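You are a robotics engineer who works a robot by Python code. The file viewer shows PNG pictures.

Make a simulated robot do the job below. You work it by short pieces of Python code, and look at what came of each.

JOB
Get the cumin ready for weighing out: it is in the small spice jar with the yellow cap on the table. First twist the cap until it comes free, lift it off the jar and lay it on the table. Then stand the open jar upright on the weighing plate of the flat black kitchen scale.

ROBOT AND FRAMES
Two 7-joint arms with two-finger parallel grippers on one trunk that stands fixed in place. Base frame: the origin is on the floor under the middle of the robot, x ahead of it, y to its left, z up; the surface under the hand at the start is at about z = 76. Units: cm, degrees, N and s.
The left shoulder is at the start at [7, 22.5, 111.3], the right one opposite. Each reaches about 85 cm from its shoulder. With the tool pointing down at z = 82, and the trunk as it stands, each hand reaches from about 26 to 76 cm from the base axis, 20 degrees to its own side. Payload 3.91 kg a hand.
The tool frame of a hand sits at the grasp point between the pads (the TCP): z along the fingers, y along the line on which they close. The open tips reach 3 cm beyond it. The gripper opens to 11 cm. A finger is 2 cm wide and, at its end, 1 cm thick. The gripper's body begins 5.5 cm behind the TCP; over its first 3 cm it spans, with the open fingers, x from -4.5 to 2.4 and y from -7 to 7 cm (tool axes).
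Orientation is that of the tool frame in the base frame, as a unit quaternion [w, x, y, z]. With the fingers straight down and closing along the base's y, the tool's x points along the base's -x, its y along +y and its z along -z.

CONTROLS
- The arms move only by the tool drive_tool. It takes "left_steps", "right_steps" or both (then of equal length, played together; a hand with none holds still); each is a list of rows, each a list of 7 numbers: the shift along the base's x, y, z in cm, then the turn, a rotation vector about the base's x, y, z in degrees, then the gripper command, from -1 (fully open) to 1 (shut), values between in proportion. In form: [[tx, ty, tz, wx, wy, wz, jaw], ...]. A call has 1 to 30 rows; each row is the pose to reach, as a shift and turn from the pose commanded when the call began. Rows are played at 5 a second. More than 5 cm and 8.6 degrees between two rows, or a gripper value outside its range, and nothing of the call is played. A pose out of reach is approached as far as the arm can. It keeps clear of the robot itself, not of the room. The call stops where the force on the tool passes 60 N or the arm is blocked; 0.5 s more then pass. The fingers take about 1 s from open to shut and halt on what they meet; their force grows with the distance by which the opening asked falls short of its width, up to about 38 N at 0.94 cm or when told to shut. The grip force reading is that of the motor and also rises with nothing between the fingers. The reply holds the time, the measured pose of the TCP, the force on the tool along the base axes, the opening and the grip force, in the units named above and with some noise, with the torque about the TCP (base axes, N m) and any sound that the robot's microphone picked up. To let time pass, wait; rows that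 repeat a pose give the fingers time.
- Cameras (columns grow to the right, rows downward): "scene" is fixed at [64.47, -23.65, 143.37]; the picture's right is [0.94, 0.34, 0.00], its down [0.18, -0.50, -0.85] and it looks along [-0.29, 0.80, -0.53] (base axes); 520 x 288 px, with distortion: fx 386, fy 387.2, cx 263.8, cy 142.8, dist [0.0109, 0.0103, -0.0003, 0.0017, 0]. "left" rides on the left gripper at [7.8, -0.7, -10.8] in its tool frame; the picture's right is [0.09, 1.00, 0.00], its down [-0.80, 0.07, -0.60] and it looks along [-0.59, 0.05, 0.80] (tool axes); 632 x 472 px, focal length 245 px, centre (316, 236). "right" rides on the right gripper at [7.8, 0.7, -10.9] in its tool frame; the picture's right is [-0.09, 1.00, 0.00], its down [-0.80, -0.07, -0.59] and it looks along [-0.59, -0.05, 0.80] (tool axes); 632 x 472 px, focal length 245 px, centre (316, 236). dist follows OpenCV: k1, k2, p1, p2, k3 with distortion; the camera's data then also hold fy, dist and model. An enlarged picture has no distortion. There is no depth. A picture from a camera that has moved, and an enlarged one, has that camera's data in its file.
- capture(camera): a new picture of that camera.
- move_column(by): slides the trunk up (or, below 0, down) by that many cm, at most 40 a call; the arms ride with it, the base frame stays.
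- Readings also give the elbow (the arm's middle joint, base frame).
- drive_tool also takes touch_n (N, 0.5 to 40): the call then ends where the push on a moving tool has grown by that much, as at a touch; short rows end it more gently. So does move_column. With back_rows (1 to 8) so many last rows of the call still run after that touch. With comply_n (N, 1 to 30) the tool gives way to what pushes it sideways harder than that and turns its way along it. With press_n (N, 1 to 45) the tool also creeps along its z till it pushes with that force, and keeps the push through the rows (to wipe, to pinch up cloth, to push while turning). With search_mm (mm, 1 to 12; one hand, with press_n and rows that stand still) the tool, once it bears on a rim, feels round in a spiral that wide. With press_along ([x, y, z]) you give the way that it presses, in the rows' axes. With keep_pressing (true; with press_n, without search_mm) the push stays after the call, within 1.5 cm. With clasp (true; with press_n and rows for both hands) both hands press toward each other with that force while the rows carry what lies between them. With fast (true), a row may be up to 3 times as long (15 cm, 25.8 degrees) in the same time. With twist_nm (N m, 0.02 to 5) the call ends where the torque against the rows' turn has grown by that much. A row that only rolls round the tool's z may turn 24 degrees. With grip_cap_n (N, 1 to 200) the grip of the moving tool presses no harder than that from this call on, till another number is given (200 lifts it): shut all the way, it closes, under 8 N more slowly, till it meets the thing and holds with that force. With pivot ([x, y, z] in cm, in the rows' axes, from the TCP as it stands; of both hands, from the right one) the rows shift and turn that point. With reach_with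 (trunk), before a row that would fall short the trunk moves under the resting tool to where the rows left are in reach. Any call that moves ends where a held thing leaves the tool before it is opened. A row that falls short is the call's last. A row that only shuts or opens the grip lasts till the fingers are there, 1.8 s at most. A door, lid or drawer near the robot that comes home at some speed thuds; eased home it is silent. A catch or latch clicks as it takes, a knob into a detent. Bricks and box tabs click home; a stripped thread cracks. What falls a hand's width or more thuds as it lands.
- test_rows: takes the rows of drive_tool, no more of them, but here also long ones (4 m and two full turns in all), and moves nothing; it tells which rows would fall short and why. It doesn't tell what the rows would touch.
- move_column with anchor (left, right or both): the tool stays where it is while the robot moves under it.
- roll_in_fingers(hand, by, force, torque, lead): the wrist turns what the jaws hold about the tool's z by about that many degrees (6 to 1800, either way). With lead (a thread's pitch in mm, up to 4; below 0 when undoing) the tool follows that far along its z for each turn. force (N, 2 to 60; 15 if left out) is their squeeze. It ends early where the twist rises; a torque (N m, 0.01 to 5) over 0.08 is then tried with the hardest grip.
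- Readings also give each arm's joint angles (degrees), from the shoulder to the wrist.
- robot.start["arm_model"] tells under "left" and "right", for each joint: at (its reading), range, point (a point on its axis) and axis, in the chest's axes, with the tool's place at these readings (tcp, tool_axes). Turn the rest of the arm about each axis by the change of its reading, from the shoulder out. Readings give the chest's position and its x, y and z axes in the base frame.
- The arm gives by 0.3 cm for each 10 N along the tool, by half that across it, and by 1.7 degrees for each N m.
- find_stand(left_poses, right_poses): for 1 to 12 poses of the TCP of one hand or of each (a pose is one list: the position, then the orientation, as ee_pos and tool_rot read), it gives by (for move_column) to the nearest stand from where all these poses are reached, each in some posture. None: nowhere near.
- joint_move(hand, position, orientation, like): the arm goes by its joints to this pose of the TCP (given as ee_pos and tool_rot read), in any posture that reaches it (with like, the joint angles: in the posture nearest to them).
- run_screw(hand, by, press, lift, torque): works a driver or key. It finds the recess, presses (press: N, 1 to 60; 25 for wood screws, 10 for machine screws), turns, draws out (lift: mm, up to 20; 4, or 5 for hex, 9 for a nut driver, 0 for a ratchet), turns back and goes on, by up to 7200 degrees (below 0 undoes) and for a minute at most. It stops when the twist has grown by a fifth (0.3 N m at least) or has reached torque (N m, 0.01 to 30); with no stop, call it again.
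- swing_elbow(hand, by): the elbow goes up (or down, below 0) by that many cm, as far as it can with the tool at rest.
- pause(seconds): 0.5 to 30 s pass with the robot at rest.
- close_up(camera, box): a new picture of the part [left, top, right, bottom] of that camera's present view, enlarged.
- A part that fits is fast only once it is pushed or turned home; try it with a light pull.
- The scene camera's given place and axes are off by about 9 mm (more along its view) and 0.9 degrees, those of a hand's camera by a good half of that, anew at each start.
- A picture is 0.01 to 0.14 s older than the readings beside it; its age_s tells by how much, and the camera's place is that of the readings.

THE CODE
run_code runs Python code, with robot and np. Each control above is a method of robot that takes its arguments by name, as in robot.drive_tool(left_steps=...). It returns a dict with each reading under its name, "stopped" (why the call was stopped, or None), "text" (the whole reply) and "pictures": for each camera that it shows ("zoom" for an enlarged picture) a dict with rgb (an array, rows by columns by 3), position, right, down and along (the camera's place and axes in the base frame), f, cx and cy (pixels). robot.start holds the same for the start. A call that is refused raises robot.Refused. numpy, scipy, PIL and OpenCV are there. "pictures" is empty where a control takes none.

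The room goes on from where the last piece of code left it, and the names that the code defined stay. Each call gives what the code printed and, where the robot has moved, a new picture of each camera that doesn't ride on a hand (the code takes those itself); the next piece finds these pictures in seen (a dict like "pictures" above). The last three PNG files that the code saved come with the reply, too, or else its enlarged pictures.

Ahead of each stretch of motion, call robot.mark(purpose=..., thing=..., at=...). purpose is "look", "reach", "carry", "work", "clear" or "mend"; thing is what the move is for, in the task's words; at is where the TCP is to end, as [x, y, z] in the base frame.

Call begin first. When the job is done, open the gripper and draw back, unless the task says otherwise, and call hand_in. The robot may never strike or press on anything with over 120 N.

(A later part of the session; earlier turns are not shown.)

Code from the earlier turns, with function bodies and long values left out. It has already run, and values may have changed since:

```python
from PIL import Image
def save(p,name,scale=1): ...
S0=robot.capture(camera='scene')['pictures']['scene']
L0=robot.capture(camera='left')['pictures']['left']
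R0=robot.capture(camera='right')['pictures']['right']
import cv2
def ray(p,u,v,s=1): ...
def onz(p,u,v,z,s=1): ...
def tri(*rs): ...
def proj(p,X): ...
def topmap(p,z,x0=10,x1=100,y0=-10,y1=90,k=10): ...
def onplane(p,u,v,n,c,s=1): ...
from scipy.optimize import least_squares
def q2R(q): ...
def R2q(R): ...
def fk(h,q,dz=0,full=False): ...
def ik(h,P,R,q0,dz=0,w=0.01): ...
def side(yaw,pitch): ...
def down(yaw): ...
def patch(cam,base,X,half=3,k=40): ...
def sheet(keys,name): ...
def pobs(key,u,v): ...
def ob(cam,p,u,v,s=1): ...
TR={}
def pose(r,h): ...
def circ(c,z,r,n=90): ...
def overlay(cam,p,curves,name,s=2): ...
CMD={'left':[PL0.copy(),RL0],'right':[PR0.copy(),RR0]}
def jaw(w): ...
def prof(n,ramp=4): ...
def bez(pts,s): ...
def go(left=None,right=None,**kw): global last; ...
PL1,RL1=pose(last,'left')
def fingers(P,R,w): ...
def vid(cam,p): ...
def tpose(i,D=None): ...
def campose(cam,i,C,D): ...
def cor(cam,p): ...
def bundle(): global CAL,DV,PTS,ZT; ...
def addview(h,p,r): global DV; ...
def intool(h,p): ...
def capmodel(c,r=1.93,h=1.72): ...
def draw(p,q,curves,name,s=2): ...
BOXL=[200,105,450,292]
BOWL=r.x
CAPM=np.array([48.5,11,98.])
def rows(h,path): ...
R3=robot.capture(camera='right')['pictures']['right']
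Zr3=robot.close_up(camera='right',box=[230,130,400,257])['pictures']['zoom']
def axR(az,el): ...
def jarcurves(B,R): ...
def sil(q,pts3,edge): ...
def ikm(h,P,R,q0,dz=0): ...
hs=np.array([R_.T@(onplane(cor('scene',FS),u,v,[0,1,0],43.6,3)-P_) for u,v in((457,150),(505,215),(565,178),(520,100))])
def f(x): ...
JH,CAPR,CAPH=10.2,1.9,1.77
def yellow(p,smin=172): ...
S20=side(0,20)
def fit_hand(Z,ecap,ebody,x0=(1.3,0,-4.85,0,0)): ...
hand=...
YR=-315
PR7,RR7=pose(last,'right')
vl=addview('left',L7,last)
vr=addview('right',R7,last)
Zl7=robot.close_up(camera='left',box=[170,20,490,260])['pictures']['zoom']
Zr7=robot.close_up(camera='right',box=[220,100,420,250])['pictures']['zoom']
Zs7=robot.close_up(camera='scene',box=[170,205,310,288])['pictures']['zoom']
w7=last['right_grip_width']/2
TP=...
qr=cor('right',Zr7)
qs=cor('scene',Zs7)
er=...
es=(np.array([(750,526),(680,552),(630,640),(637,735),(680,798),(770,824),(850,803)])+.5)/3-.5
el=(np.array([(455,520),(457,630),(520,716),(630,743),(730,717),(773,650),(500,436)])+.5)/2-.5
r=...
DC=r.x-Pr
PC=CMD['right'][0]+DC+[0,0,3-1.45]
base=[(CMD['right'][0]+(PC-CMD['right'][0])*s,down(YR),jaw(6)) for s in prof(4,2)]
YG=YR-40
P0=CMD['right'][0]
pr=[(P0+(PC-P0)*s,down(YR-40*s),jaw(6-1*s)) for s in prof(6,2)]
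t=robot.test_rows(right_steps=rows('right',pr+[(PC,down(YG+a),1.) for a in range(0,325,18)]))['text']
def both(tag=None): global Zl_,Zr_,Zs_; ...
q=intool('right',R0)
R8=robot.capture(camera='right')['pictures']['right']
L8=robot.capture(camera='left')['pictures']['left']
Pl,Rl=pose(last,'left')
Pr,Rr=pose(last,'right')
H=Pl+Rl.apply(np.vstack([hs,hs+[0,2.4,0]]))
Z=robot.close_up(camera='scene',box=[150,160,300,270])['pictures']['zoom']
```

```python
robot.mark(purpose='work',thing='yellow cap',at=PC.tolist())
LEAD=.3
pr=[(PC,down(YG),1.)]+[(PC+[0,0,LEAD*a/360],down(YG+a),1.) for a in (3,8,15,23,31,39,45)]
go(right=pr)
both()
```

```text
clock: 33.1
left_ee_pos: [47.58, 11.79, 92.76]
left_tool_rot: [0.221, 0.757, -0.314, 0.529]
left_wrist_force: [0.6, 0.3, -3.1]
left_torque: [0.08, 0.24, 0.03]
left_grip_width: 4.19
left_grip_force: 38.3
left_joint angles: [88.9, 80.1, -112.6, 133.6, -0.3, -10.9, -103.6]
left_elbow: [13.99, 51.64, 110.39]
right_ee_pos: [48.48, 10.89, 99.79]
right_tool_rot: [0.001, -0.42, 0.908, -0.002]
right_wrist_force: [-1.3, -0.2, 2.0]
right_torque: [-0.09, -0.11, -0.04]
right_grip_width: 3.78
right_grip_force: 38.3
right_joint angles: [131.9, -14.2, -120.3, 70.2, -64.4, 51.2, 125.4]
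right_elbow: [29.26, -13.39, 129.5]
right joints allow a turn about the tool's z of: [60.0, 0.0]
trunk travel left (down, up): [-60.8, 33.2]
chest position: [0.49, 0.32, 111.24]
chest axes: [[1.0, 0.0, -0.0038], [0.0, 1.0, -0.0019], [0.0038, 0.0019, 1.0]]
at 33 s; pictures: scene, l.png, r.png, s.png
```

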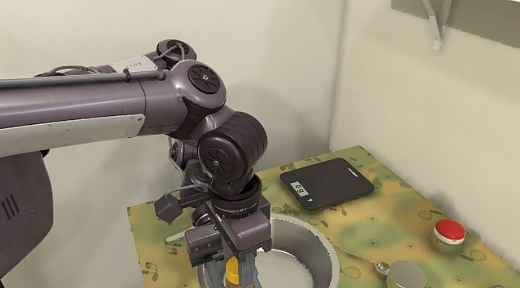

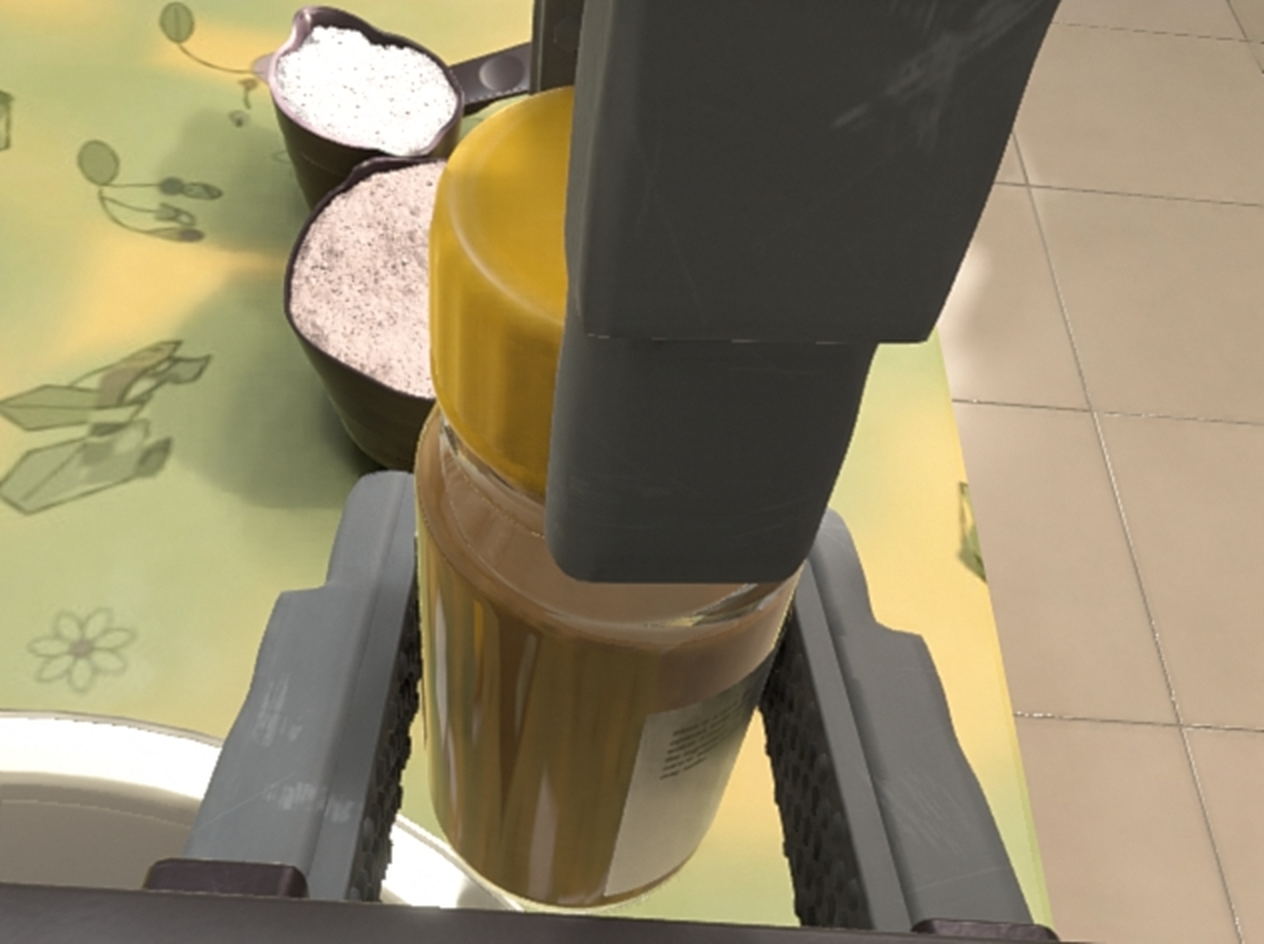

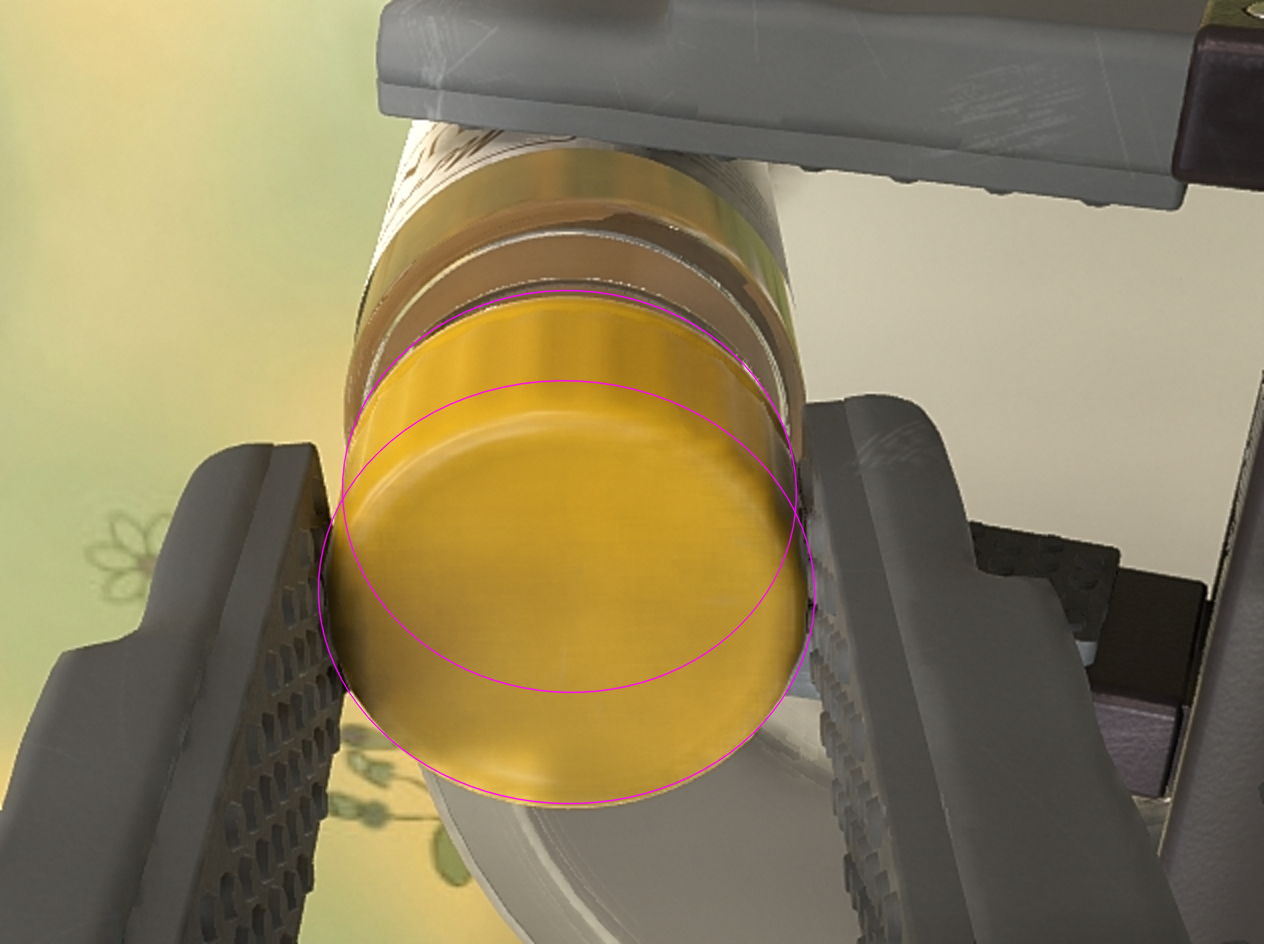

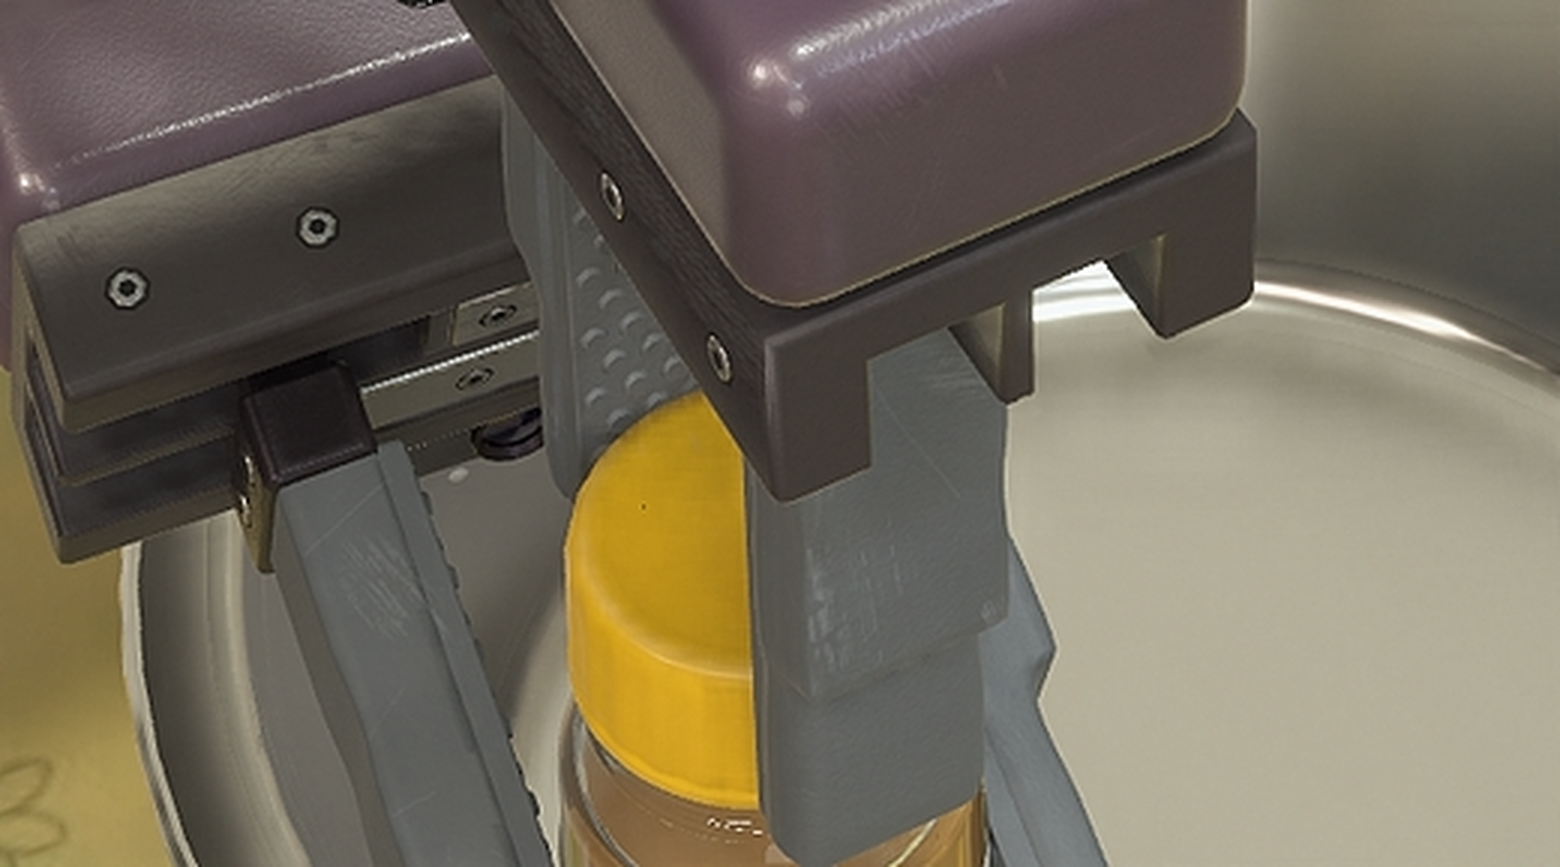

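```python
P0=CMD['right'][0];Y0=YG+45;A=285
def turnrows(n,ramp): return [(P0+[0,0,(LEAD*A/360+.12)*s],down(Y0+A*s),1.) for s in prof(n,ramp)]
try: go(right=turnrows(19,3))
except robot.Refused as e:
    print('refused',e)
both()
```

```text
clock: 37.3
left_ee_pos: [47.57, 11.79, 92.83]
left_tool_rot: [0.22, 0.758, -0.315, 0.528]
left_wrist_force: [1.1, -0.8, -1.0]
left_torque: [0.01, 0.08, 0.01]
left_grip_width: 4.19
left_grip_force: 37.7
left_joint angles: [88.9, 80.1, -112.5, 133.7, -0.5, -11.1, -103.6]
left_elbow: [14.17, 51.52, 110.51]
right_ee_pos: [48.51, 10.96, 100.15]
right_tool_rot: [-0.002, 0.219, 0.976, -0.002]
right_wrist_force: [-2.0, 1.3, -0.7]
right_torque: [0.04, 0.06, 0.0]
right_grip_width: 3.78
right_grip_force: 37.9
right_joint angles: [133.5, -14.9, -122.5, 70.4, -61.2, 53.9, -157.9]
right_elbow: [28.52, -13.12, 130.43]
right joints allow a turn about the tool's z of: [340.0, 0.0]
trunk travel left (down, up): [-60.8, 33.2]
chest position: [0.44, 0.29, 111.33]
chest axes: [[1.0, 0.0, -0.0037], [0.0, 1.0, -0.0021], [0.0037, 0.0021, 1.0]]
at 37 s; pictures: scene, l.png, r.png, s.png
```

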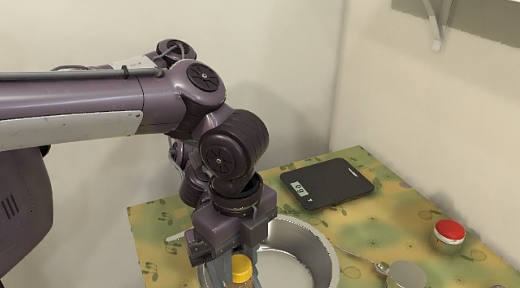

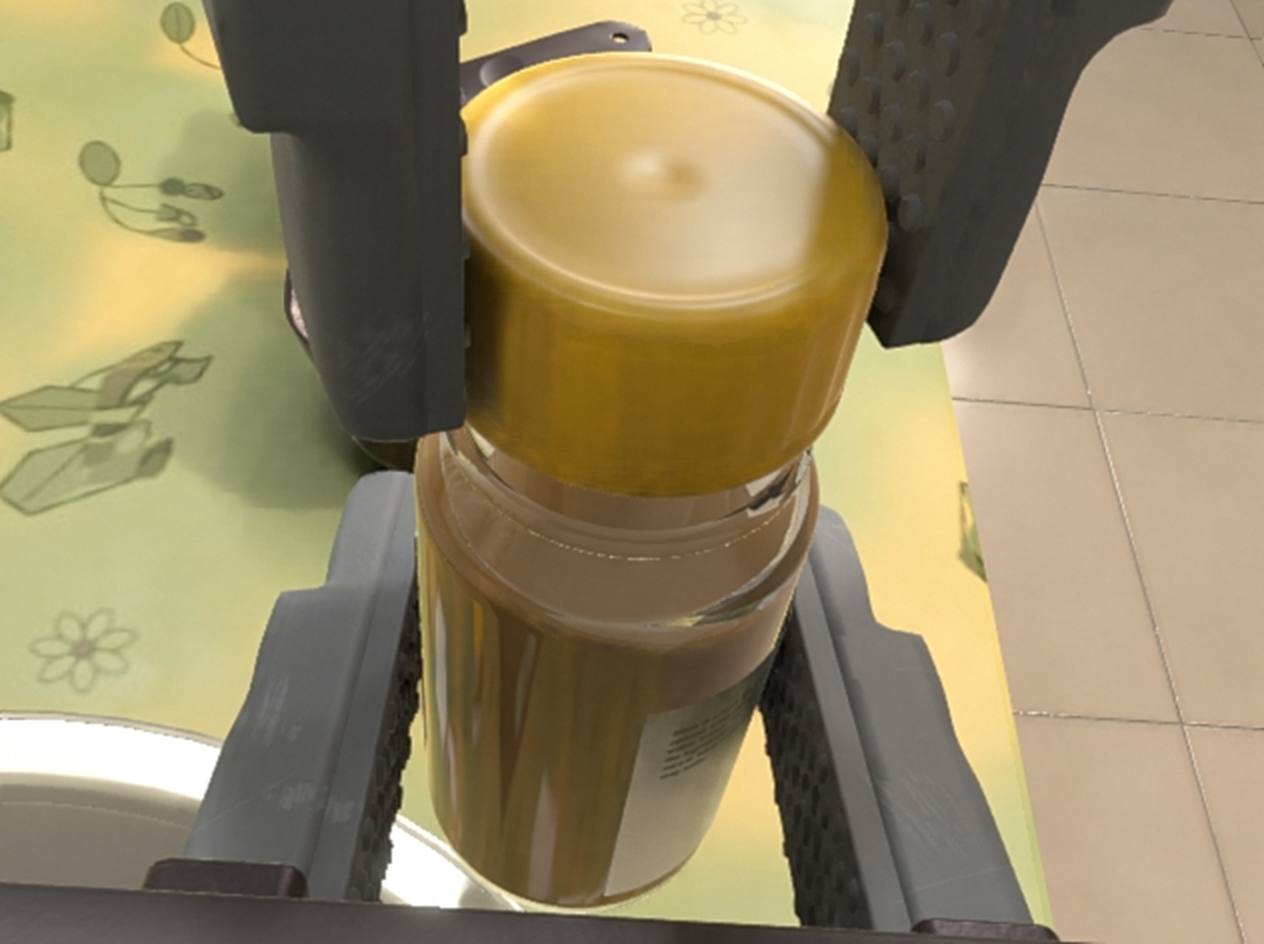

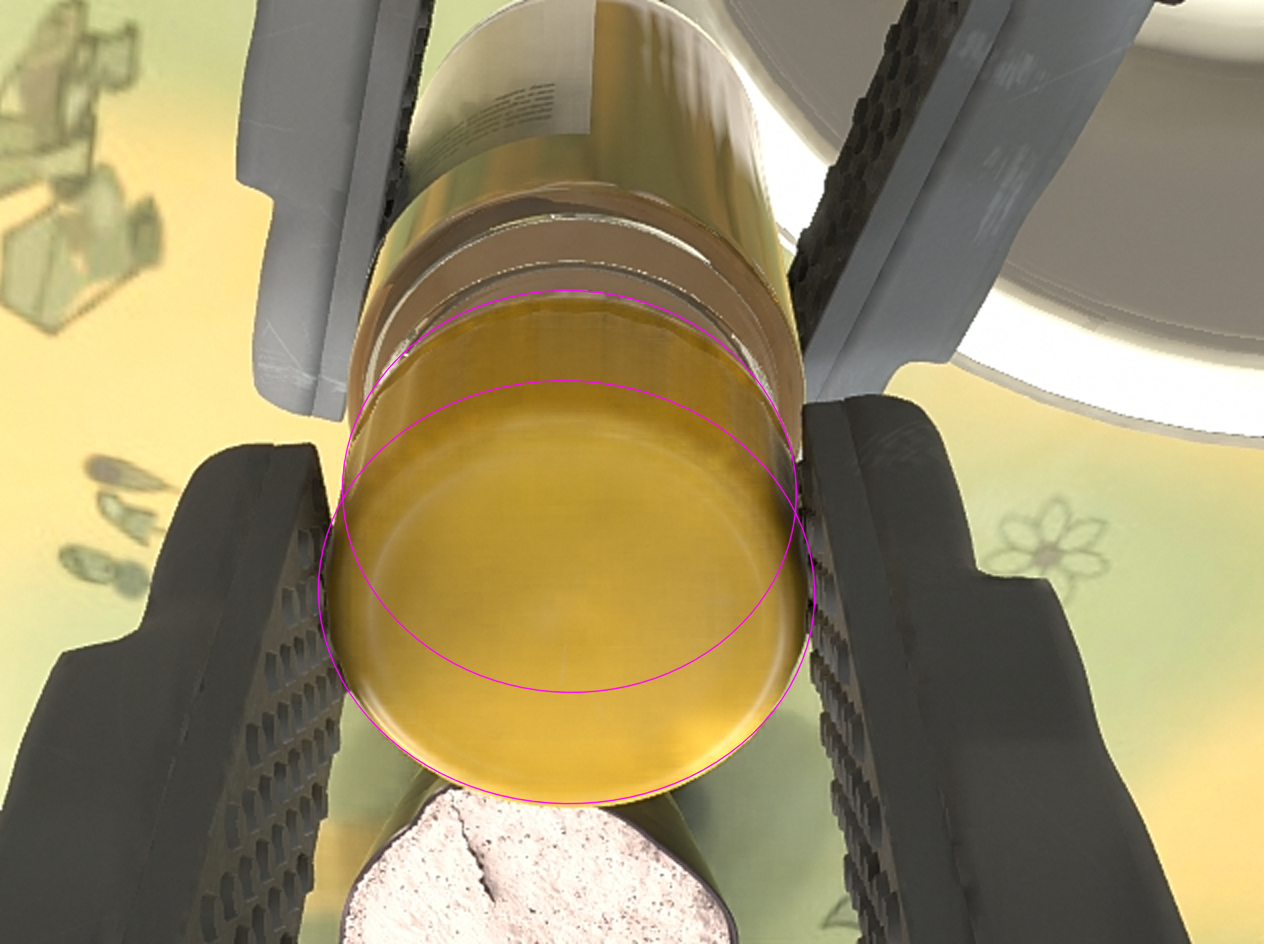

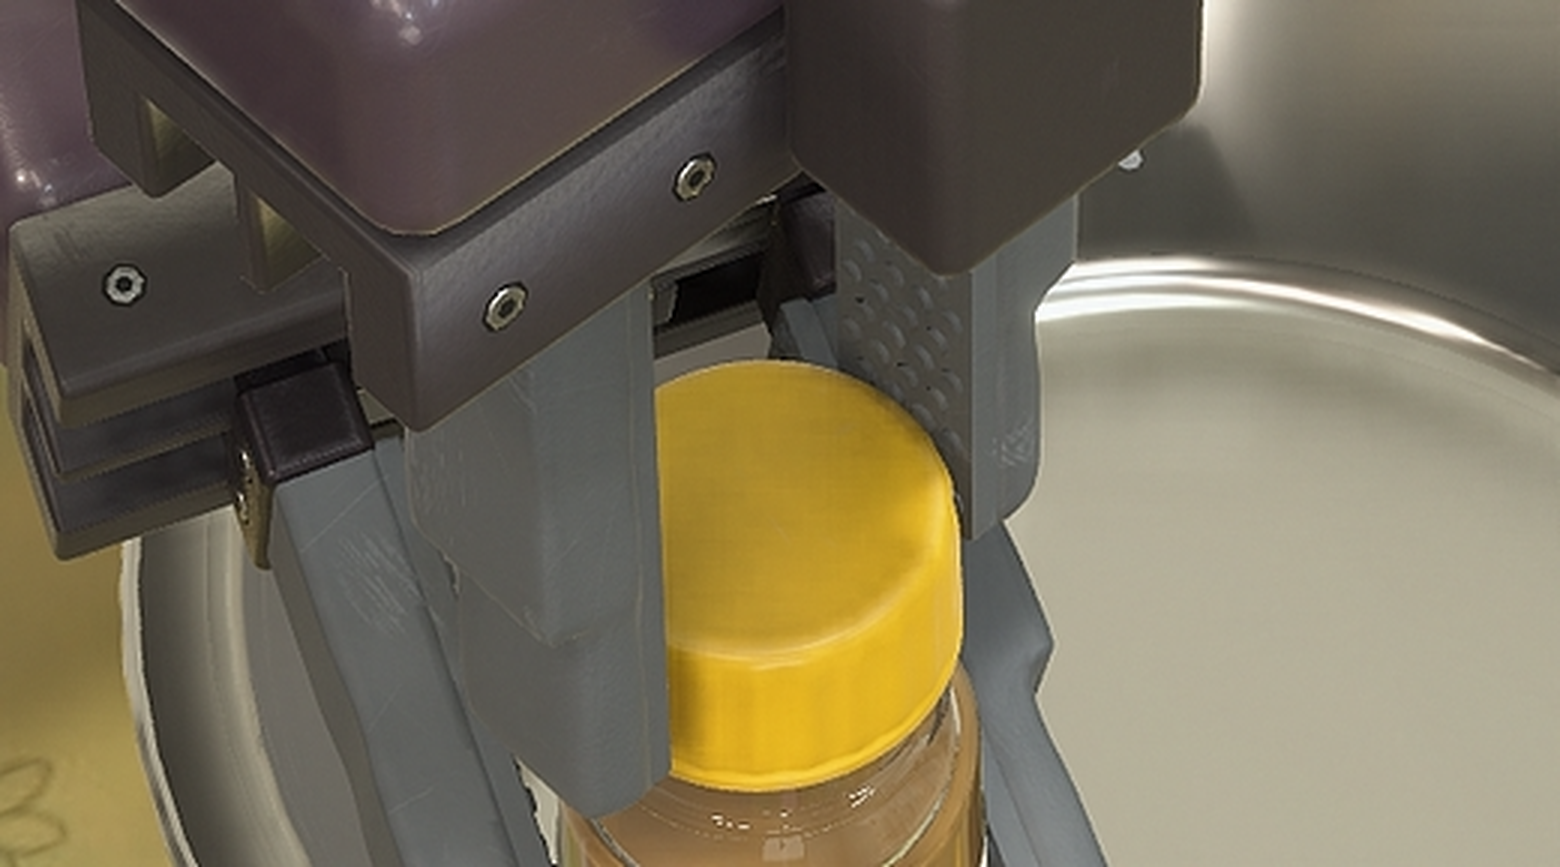

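```python
P0=CMD['right'][0].copy();Y1=Y0+A;PA=P0.copy();rA=last
robot.mark(purpose='work',thing='yellow cap',at=(P0+[0,0,2.4]).tolist())
go(right=[(P0+[0,0,z],down(Y1),1.) for z in(.08,.16,.24,.32,.42,.55,.8,1.2,1.6,2.0,2.4)],touch_n=4)
both()
```

```text
clock: 40.3
left_ee_pos: [47.66, 11.8, 92.78]
left_tool_rot: [0.219, 0.757, -0.314, 0.53]
left_wrist_force: [0.1, 0.0, -1.8]
left_torque: [0.0, 0.01, -0.02]
left_grip_width: 4.19
left_grip_force: 37.8
left_joint angles: [88.8, 80.1, -112.6, 133.7, -0.3, -11.0, -103.8]
left_elbow: [14.06, 51.48, 110.36]
right_ee_pos: [48.41, 10.95, 102.6]
right_tool_rot: [-0.001, 0.219, 0.976, -0.002]
right_wrist_force: [-0.1, 0.6, 0.3]
right_torque: [0.02, 0.0, 0.0]
right_grip_width: 3.78
right_grip_force: 37.7
right_joint angles: [131.2, -15.2, -116.6, 63.8, -74.9, 51.8, -168.3]
right_elbow: [29.0, -12.85, 129.38]
right joints allow a turn about the tool's z of: [340.0, 0.0]
trunk travel left (down, up): [-60.8, 33.2]
chest position: [0.44, 0.3, 111.3]
chest axes: [[1.0, 0.0, -0.0038], [0.0, 1.0, -0.0022], [0.0038, 0.0022, 1.0]]
at 40 s; pictures: scene, l.png, r.png, s.png
```

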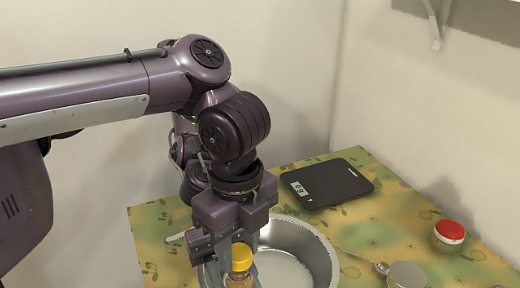

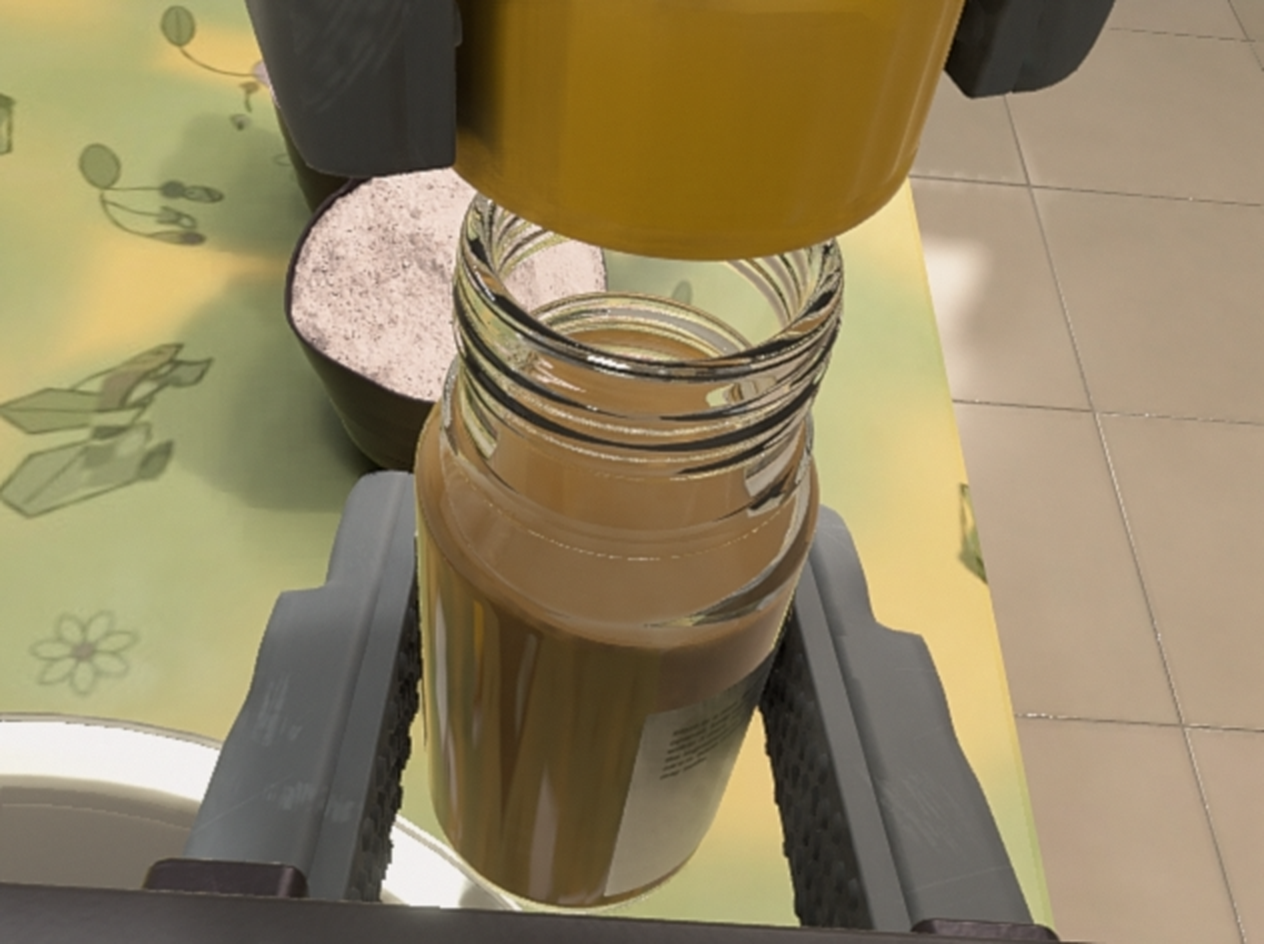

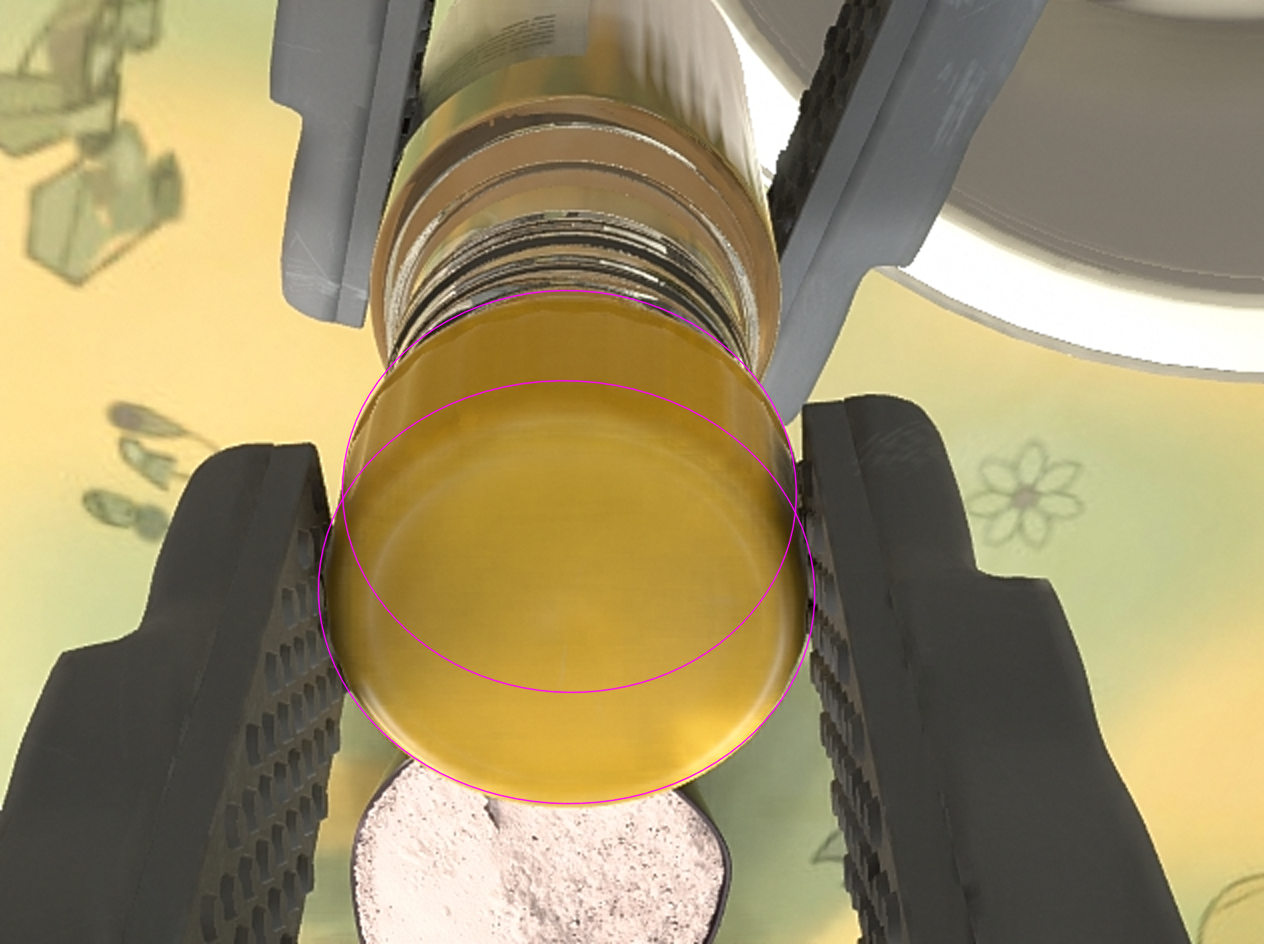

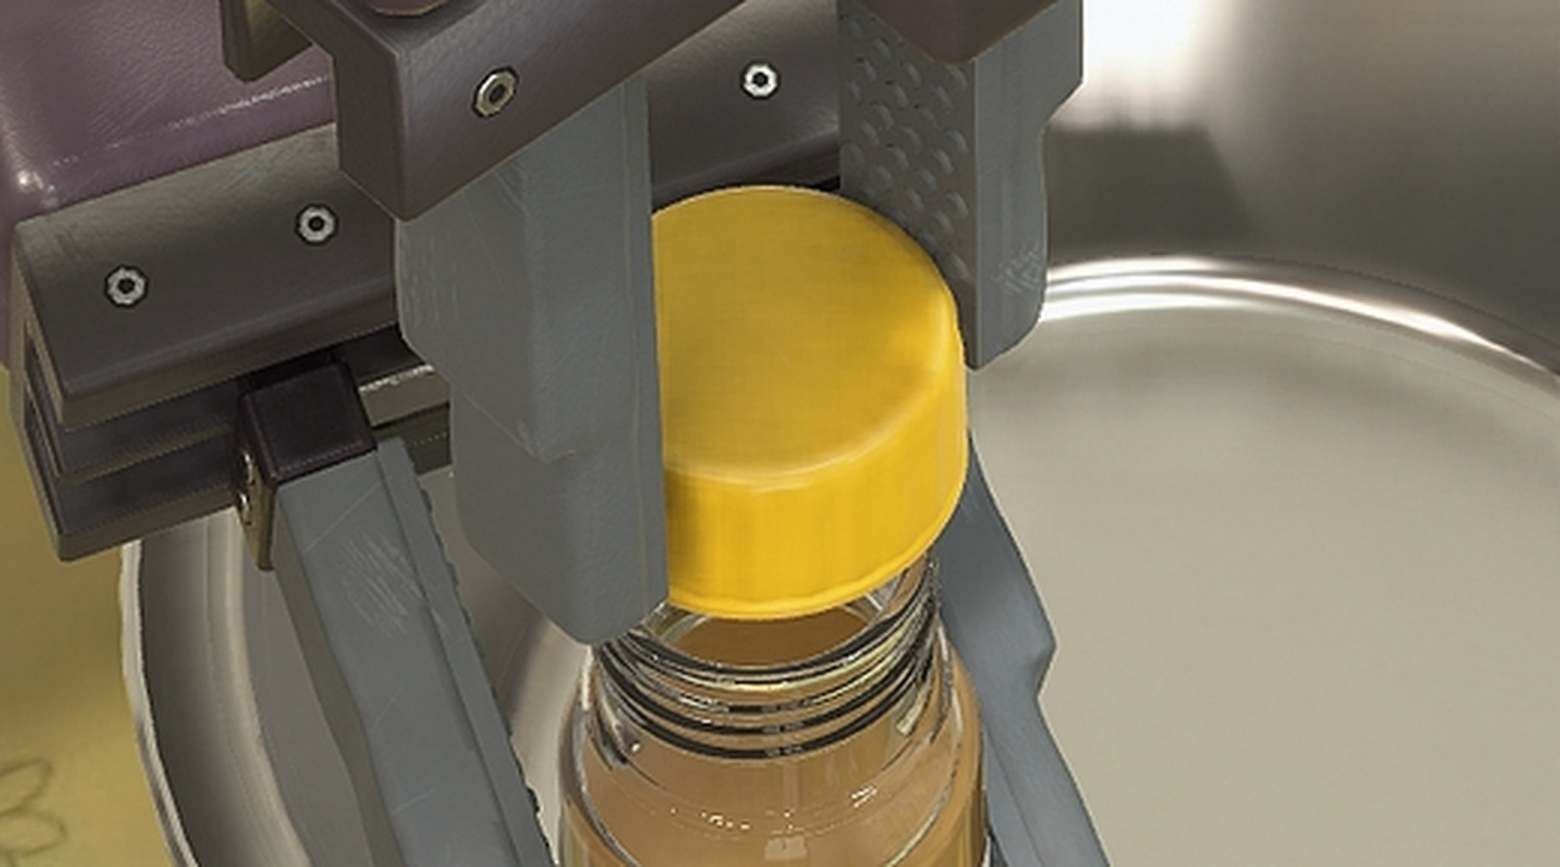

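```python
SC2=robot.close_up(camera='scene',box=[270,150,385,215])['pictures']['zoom']
im=topmap(cor('scene',SC2),77.8,35,70,45,80,25);Image.fromarray(im).save('s.png')
Image.fromarray(topmap(cor('right',R3),76,30,80,-20,30,18)).save('r.png')
q=cor('scene',SC2);xs=np.arange(35,70,.05);ys=np.arange(45,80,.05);X,Y=np.meshgrid(xs,ys);uv=proj(q,np.stack([X,Y,X*0+77.8],-1)).astype('float32')
t=cv2.remap(np.asarray(SC2['rgb']).astype('uint8'),uv[...,0],uv[...,1],cv2.INTER_LINEAR);hsv=cv2.cvtColor(t,cv2.COLOR_RGB2HSV)
m=((hsv[...,1]<60)&(hsv[...,2]<90)&(hsv[...,2]>20)).astype('uint8');c=max(cv2.findContours(m,cv2.RETR_EXTERNAL,cv2.CHAIN_APPROX_NONE)[0],key=cv2.contourArea)
(cx,cy),(w,h),a=cv2.minAreaRect(c);SCC=np.array([35+cx*.05,45+cy*.05]);print('scale',SCC,w*.05,h*.05,a)
flat=lambda r:(r[0]*[1,1,0],r[1]*[1,1,0]/np.linalg.norm(r[1][:2]))
print('wall corner',tri(flat(ray(cor('scene',S0),1005,300,3)),flat(ray(cor('left',L0),1200,335,2))))
RP=side(40,20);HB=S20.inv().apply([1.3,0,-4.82]);PP=np.array([SCC[0]+.7,SCC[1]+.7,77.8])-RP.apply(HB)
PD=np.array([52.5,1.5,76+3.27])
P0=CMD['left'][0];Q0=CMD['right'][0];pl=[];pr=[]
for s in prof(24,5):
    pl.append((bez([P0,P0+[3,16,0],PP+[0,-16,11],PP+[0,0,9],PP+[0,0,1.2]],s),side(-45+85*s,20),1.))
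    pr.append((bez([Q0,Q0+[3,-7,1],PD+[0,0,17],PD+[0,0,.7]],s),down(Y1-10*s),1.))
q=np.array(last['left_joint angles'])
for (P,R,g),(Q,R2,_) in list(zip(pl,pr))[1::2]:
    q,e=ik('left',P,R,q);H=P+R.apply(hand);d=np.hypot(np.maximum(0,np.linalg.norm(H[:,:2]-BOWL[:2],axis=1)-BOWL[3]),np.maximum(0,H[:,2]-BOWL[2]))
    print(P,Q,'bowl gap %.1f'%d.min(),q.round(0),fk('left',q,full=True)[2][3].round(0))
print(robot.test_rows(left_steps=rows('left',pl),right_steps=rows('right',pr))['text'])
```

```text
scale [52.32 61.7 ] 21.77755126953125 16.893351745605468 45.168025970458984
wall corner (array([ 46.02, 103.24,   0.  ]), array([0., 0.]))
[47.91 13.87 92.67] [ 48.91  10.54 102.54] bowl gap 4.6 [  89.   83. -113.  133.    0.  -10. -104.] [ 13.  52. 111.]
[48.67 18.42 92.71] [ 49.48   9.19 102.53] bowl gap 4.6 [  89.   89. -113.  133.    0.  -10. -104.] [  9.  52. 111.]
[49.6  25.01 92.77] [ 50.2    7.46 102.08] bowl gap 4.7 [  89.   96. -112.  131.   -0.   -9. -103.] [  5.  52. 111.]
[50.35 31.58 92.77] [ 50.8    5.98 101.13] bowl gap 4.7 [  89.  102. -112.  128.   -0.   -9. -101.] [  3.  52. 111.]
[50.94 37.98 92.61] [51.3   4.73 99.68] bowl gap 4.5 [  89.  105. -111.  124.    0.  -10.  -99.] [  1.  52. 111.]
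[51.38 44.06 92.21] [51.7   3.7  97.71] bowl gap 5.3 [  90.  106. -112.  120.    1.  -12.  -97.] [  0.  52. 111.]
[51.69 49.6  91.49] [52.01  2.88 95.22] bowl gap 8.9 [  90.  106. -113.  115.    3.  -15.  -95.] [  0.  52. 111.]
[51.88 54.39 90.36] [52.23  2.26 92.21] bowl gap 10.6 [  90.  104. -114.  110.    5.  -20.  -91.] [  1.  52. 111.]
[51.98 58.17 88.76] [52.39  1.83 88.67] bowl gap 12.0 [  89.  101. -117.  105.    8.  -26.  -88.] [  3.  52. 111.]
[52.02 60.66 86.6 ] [52.47  1.58 84.59] bowl gap 12.2 [  88.   96. -119.  101.   10.  -34.  -83.] [  5.  52. 111.]
[52.03 61.48 84.72] [52.5   1.51 81.41] bowl gap 11.1 [  87.   92. -121.   98.   12.  -41.  -78.] [  8.  53. 110.]
[52.03 61.57 83.82] [52.5   1.5  79.97] bowl gap 10.0 [  86.   90. -122.   97.   12.  -44.  -76.] [  9.  52. 110.]
every row is in reach
at 40 s; pictures: scene, s.png, r.png
```

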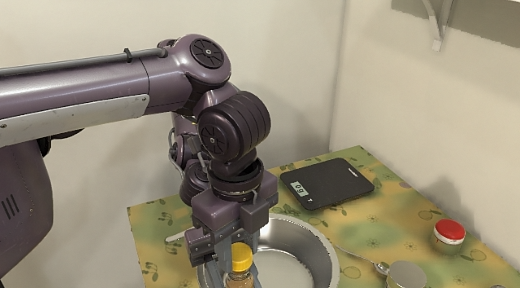

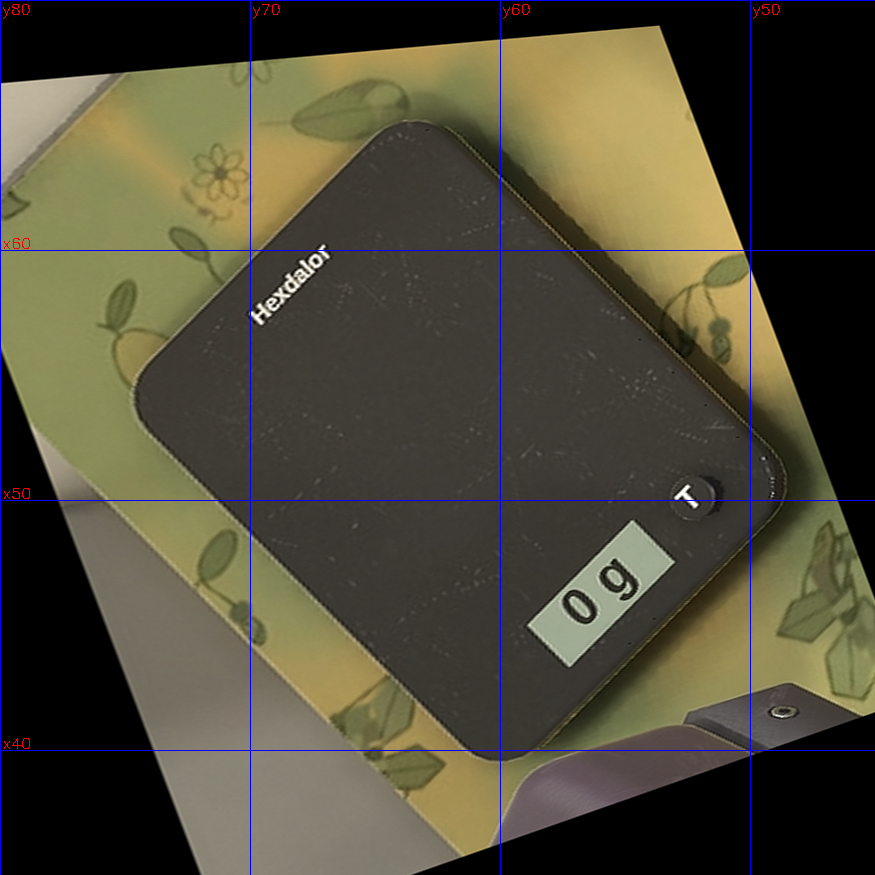

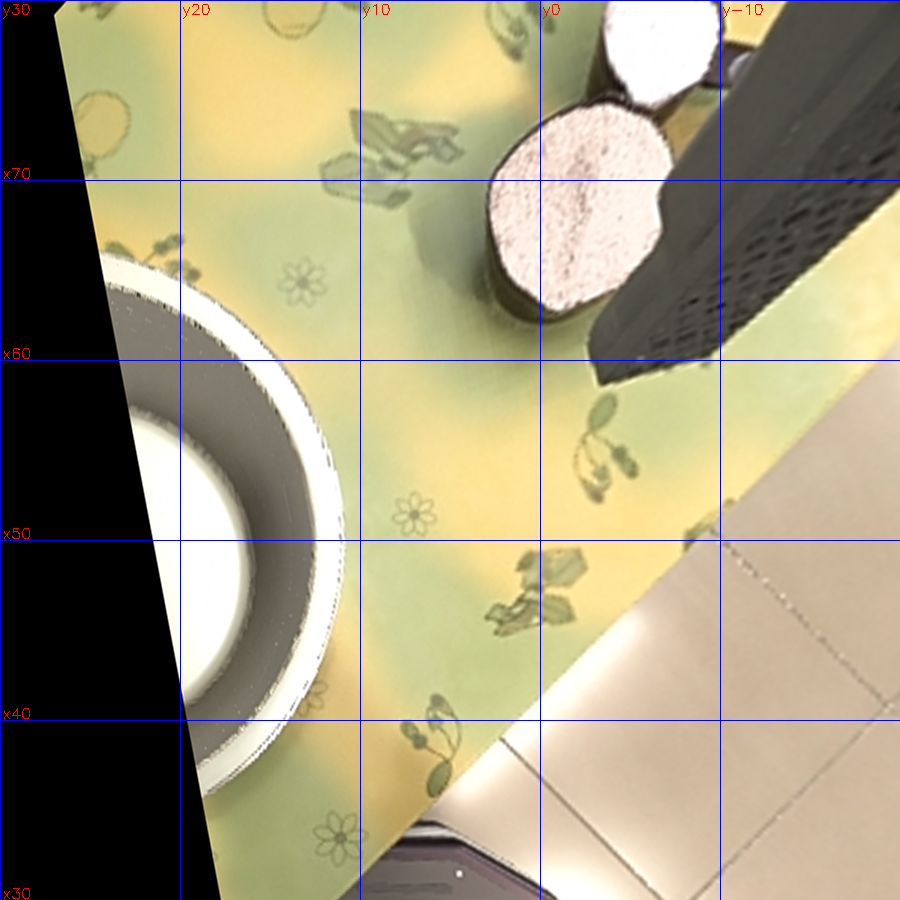

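```python
SH=np.array([7.1,22.6,111.3]);nw=np.array([-1,1,0])/2**.5
def wallgap(P,R):
    W=P-19*R.as_matrix()[:,2];d=np.linalg.norm(W-SH);u=(W-SH)/d;a=(30.1**2+d*d-33**2)/(2*d);r=(30.1**2-a*a)**.5
    return 57/2**.5-((SH+a*u)@nw+r*np.linalg.norm(nw-u*(nw@u)))
print('earlier, with no contact',wallgap(PL1,RL1))
for yw in (40,50,60):
    R=side(yw,20);P=np.array([SCC[0]+1,SCC[1]+1,77.8])-R.apply(HB);z=R.as_matrix()[:,2]
    print(yw,[round(wallgap(P+d,R),1) for d in(0*z,-6*z,[0,0,10],-4*z+[0,0,9])],ik('left',P,R,q)[0].round(0))
YP=55;RP=side(YP,20);PP=np.array([SCC[0]+1,SCC[1]+1,77.8])-RP.apply(HB)
pl=[];pr=[]
for s in prof(26,5):
    pl.append((bez([P0,P0+[14,11,0],np.array([66,44,93.5]),PP+[1.5,-1.5,9],PP+[0,0,1.2]],s),side(-45+(YP+45)*s,20),1.))
    pr.append((bez([Q0,Q0+[1,-9,2],PD+[0,0,17],PD+[0,0,.7]],s),down(Y1-10*s),1.))
q=np.array(last['left_joint angles'])
rh=np.array([[x,y,z] for x in(-2.4,2.4) for y in(-5.3,0,5.3) for z in(-5.5,-8,-10)]+[[0,y,z] for y in(-3.5,3.5) for z in(-3,0,3)]+[[8.6,0,-10.5],[-4.5,0,-7]])
lh=np.vstack([hs,hs+[0,2.4,0]])
for (P,R,g),(Q,R2,_) in list(zip(pl,pr)):
    q,e=ik('left',P,R,q);H=P+R.apply(hand);d=np.hypot(np.maximum(0,np.linalg.norm(H[:,:2]-BOWL[:2],axis=1)-BOWL[3]),np.maximum(0,H[:,2]-BOWL[2]))
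    print(P,Q,'bowl %.1f wall %.1f hands %.1f'%(d.min(),wallgap(P,R),np.linalg.norm((P+R.apply(lh))[:,None]-(Q+R2.apply(rh))[None],axis=2).min()),q.round(0))
print(robot.test_rows(left_steps=rows('left',pl),right_steps=rows('right',pr))['text'])
```

```text
earlier, with no contact 9.905372302205627
40 [np.float64(9.9), np.float64(6.7), np.float64(7.9), np.float64(6.1)] [  85.   88. -123.   95.   14.  -44.  -74.]
50 [np.float64(11.7), np.float64(9.1), np.float64(9.8), np.float64(8.3)] [  84.   84. -120.   94.    4.  -56.  -64.]
60 [np.float64(14.1), np.float64(12.1), np.float64(12.1), np.float64(11.1)] [  77.   79. -108.   91.  -15.  -66.  -48.]
[48.06 12.35 92.67] [ 48.67  10.91 102.53] bowl 4.6 wall 14.8 hands 6.2 [  89.   80. -113.  132.    0.  -11. -103.]
[49.04 13.18 92.67] [ 48.73  10.44 102.61] bowl 4.6 wall 14.8 hands 6.3 [  89.   80. -112.  131.    0.  -11. -103.]
[50.44 14.51 92.68] [ 48.82   9.76 102.71] bowl 4.6 wall 14.9 hands 6.7 [  89.   80. -112.  129.    0.  -12. -101.]
[52.16 16.39 92.7 ] [ 48.96   8.9  102.77] bowl 4.6 wall 15.0 hands 7.5 [  89.   80. -112.  127.    1.  -13. -100.]
[54.07 18.91 92.73] [ 49.14   7.92 102.73] bowl 4.7 wall 14.9 hands 9.5 [  89.   80. -111.  125.    1.  -15.  -98.]
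[55.72 21.58 92.75] [ 49.35   7.03 102.56] bowl 4.7 wall 14.8 hands 12.2 [  90.   81. -111.  122.    1.  -16.  -96.]
[57.09 24.37 92.76] [ 49.56   6.22 102.28] bowl 4.7 wall 14.5 hands 15.0 [  90.   81. -111.  120.    0.  -17.  -95.]
[58.2  27.24 92.75] [ 49.78   5.5  101.88] bowl 4.7 wall 14.2 hands 17.9 [  90.   82. -111.  118.    0.  -19.  -94.]
[59.04 30.17 92.72] [ 50.01   4.85 101.35] bowl 4.7 wall 13.8 hands 20.9 [  90.   83. -110.  116.    0.  -20.  -92.]
[59.62 33.13 92.65] [ 50.24   4.28 100.71] bowl 4.6 wall 13.4 hands 23.8 [  90.   84. -110.  114.    0.  -22.  -91.]
[59.95 36.09 92.54] [50.48  3.77 99.95] bowl 4.6 wall 13.0 hands 26.6 [  90.   85. -110.  113.    0.  -24.  -90.]
[60.04 39.01 92.38] [50.72  3.33 99.07] bowl 5.3 wall 12.5 hands 29.3 [  90.   86. -110.  111.    0.  -25.  -89.]
[59.92 41.87 92.17] [50.95  2.95 98.08] bowl 6.6 wall 12.1 hands 31.8 [  90.   87. -110.  110.    0.  -27.  -87.]
[59.6  44.64 91.88] [51.17  2.63 96.98] bowl 7.3 wall 11.6 hands 34.1 [  90.   88. -111.  109.    1.  -29.  -86.]
[59.1  47.29 91.53] [51.39  2.36 95.77] bowl 7.9 wall 11.2 hands 36.2 [  89.   89. -111.  107.    1.  -32.  -85.]
[58.46 49.8  91.09] [51.59  2.13 94.44] bowl 8.8 wall 10.9 hands 38.2 [  89.   90. -111.  106.    1.  -34.  -84.]
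[57.71 52.14 90.57] [51.78  1.95 93.  ] bowl 9.4 wall 10.6 hands 40.0 [  89.   90. -112.  105.    2.  -37.  -82.]
[56.88 54.29 89.95] [51.96  1.8  91.46] bowl 9.6 wall 10.4 hands 41.7 [  88.   90. -112.  104.    2.  -39.  -81.]
[56.   56.21 89.23] [52.11  1.69 89.8 ] bowl 9.9 wall 10.3 hands 43.1 [  88.   90. -113.  103.    2.  -43.  -79.]
[55.13 57.88 88.4 ] [52.25  1.61 88.05] bowl 10.3 wall 10.4 hands 44.3 [  87.   90. -113.  102.    2.  -46.  -76.]
[54.3  59.29 87.45] [52.35  1.56 86.18] bowl 9.8 wall 10.6 hands 45.3 [  86.   89. -114.  100.    2.  -49.  -73.]
[53.56 60.4  86.37] [52.43  1.52 84.21] bowl 9.0 wall 11.0 hands 45.9 [  85.   88. -115.   99.    1.  -53.  -69.]
[53.07 61.06 85.42] [52.48  1.51 82.56] bowl 8.1 wall 11.4 hands 46.3 [  84.   86. -115.   97.   -1.  -56.  -65.]
[52.79 61.41 84.64] [52.49  1.5  81.29] bowl 7.2 wall 11.9 hands 46.4 [  83.   84. -115.   96.   -3.  -59.  -62.]
[52.64 61.58 84.1 ] [52.5   1.5  80.41] bowl 6.6 wall 12.3 hands 46.4 [  83.   83. -114.   95.   -5.  -61.  -59.]
[52.58 61.64 83.82] [52.5   1.5  79.97] bowl 6.3 wall 12.5 hands 46.4 [  82.   83. -114.   94.   -6.  -61.  -57.]
every row is in reach
at 40 s; pictures: scene
```

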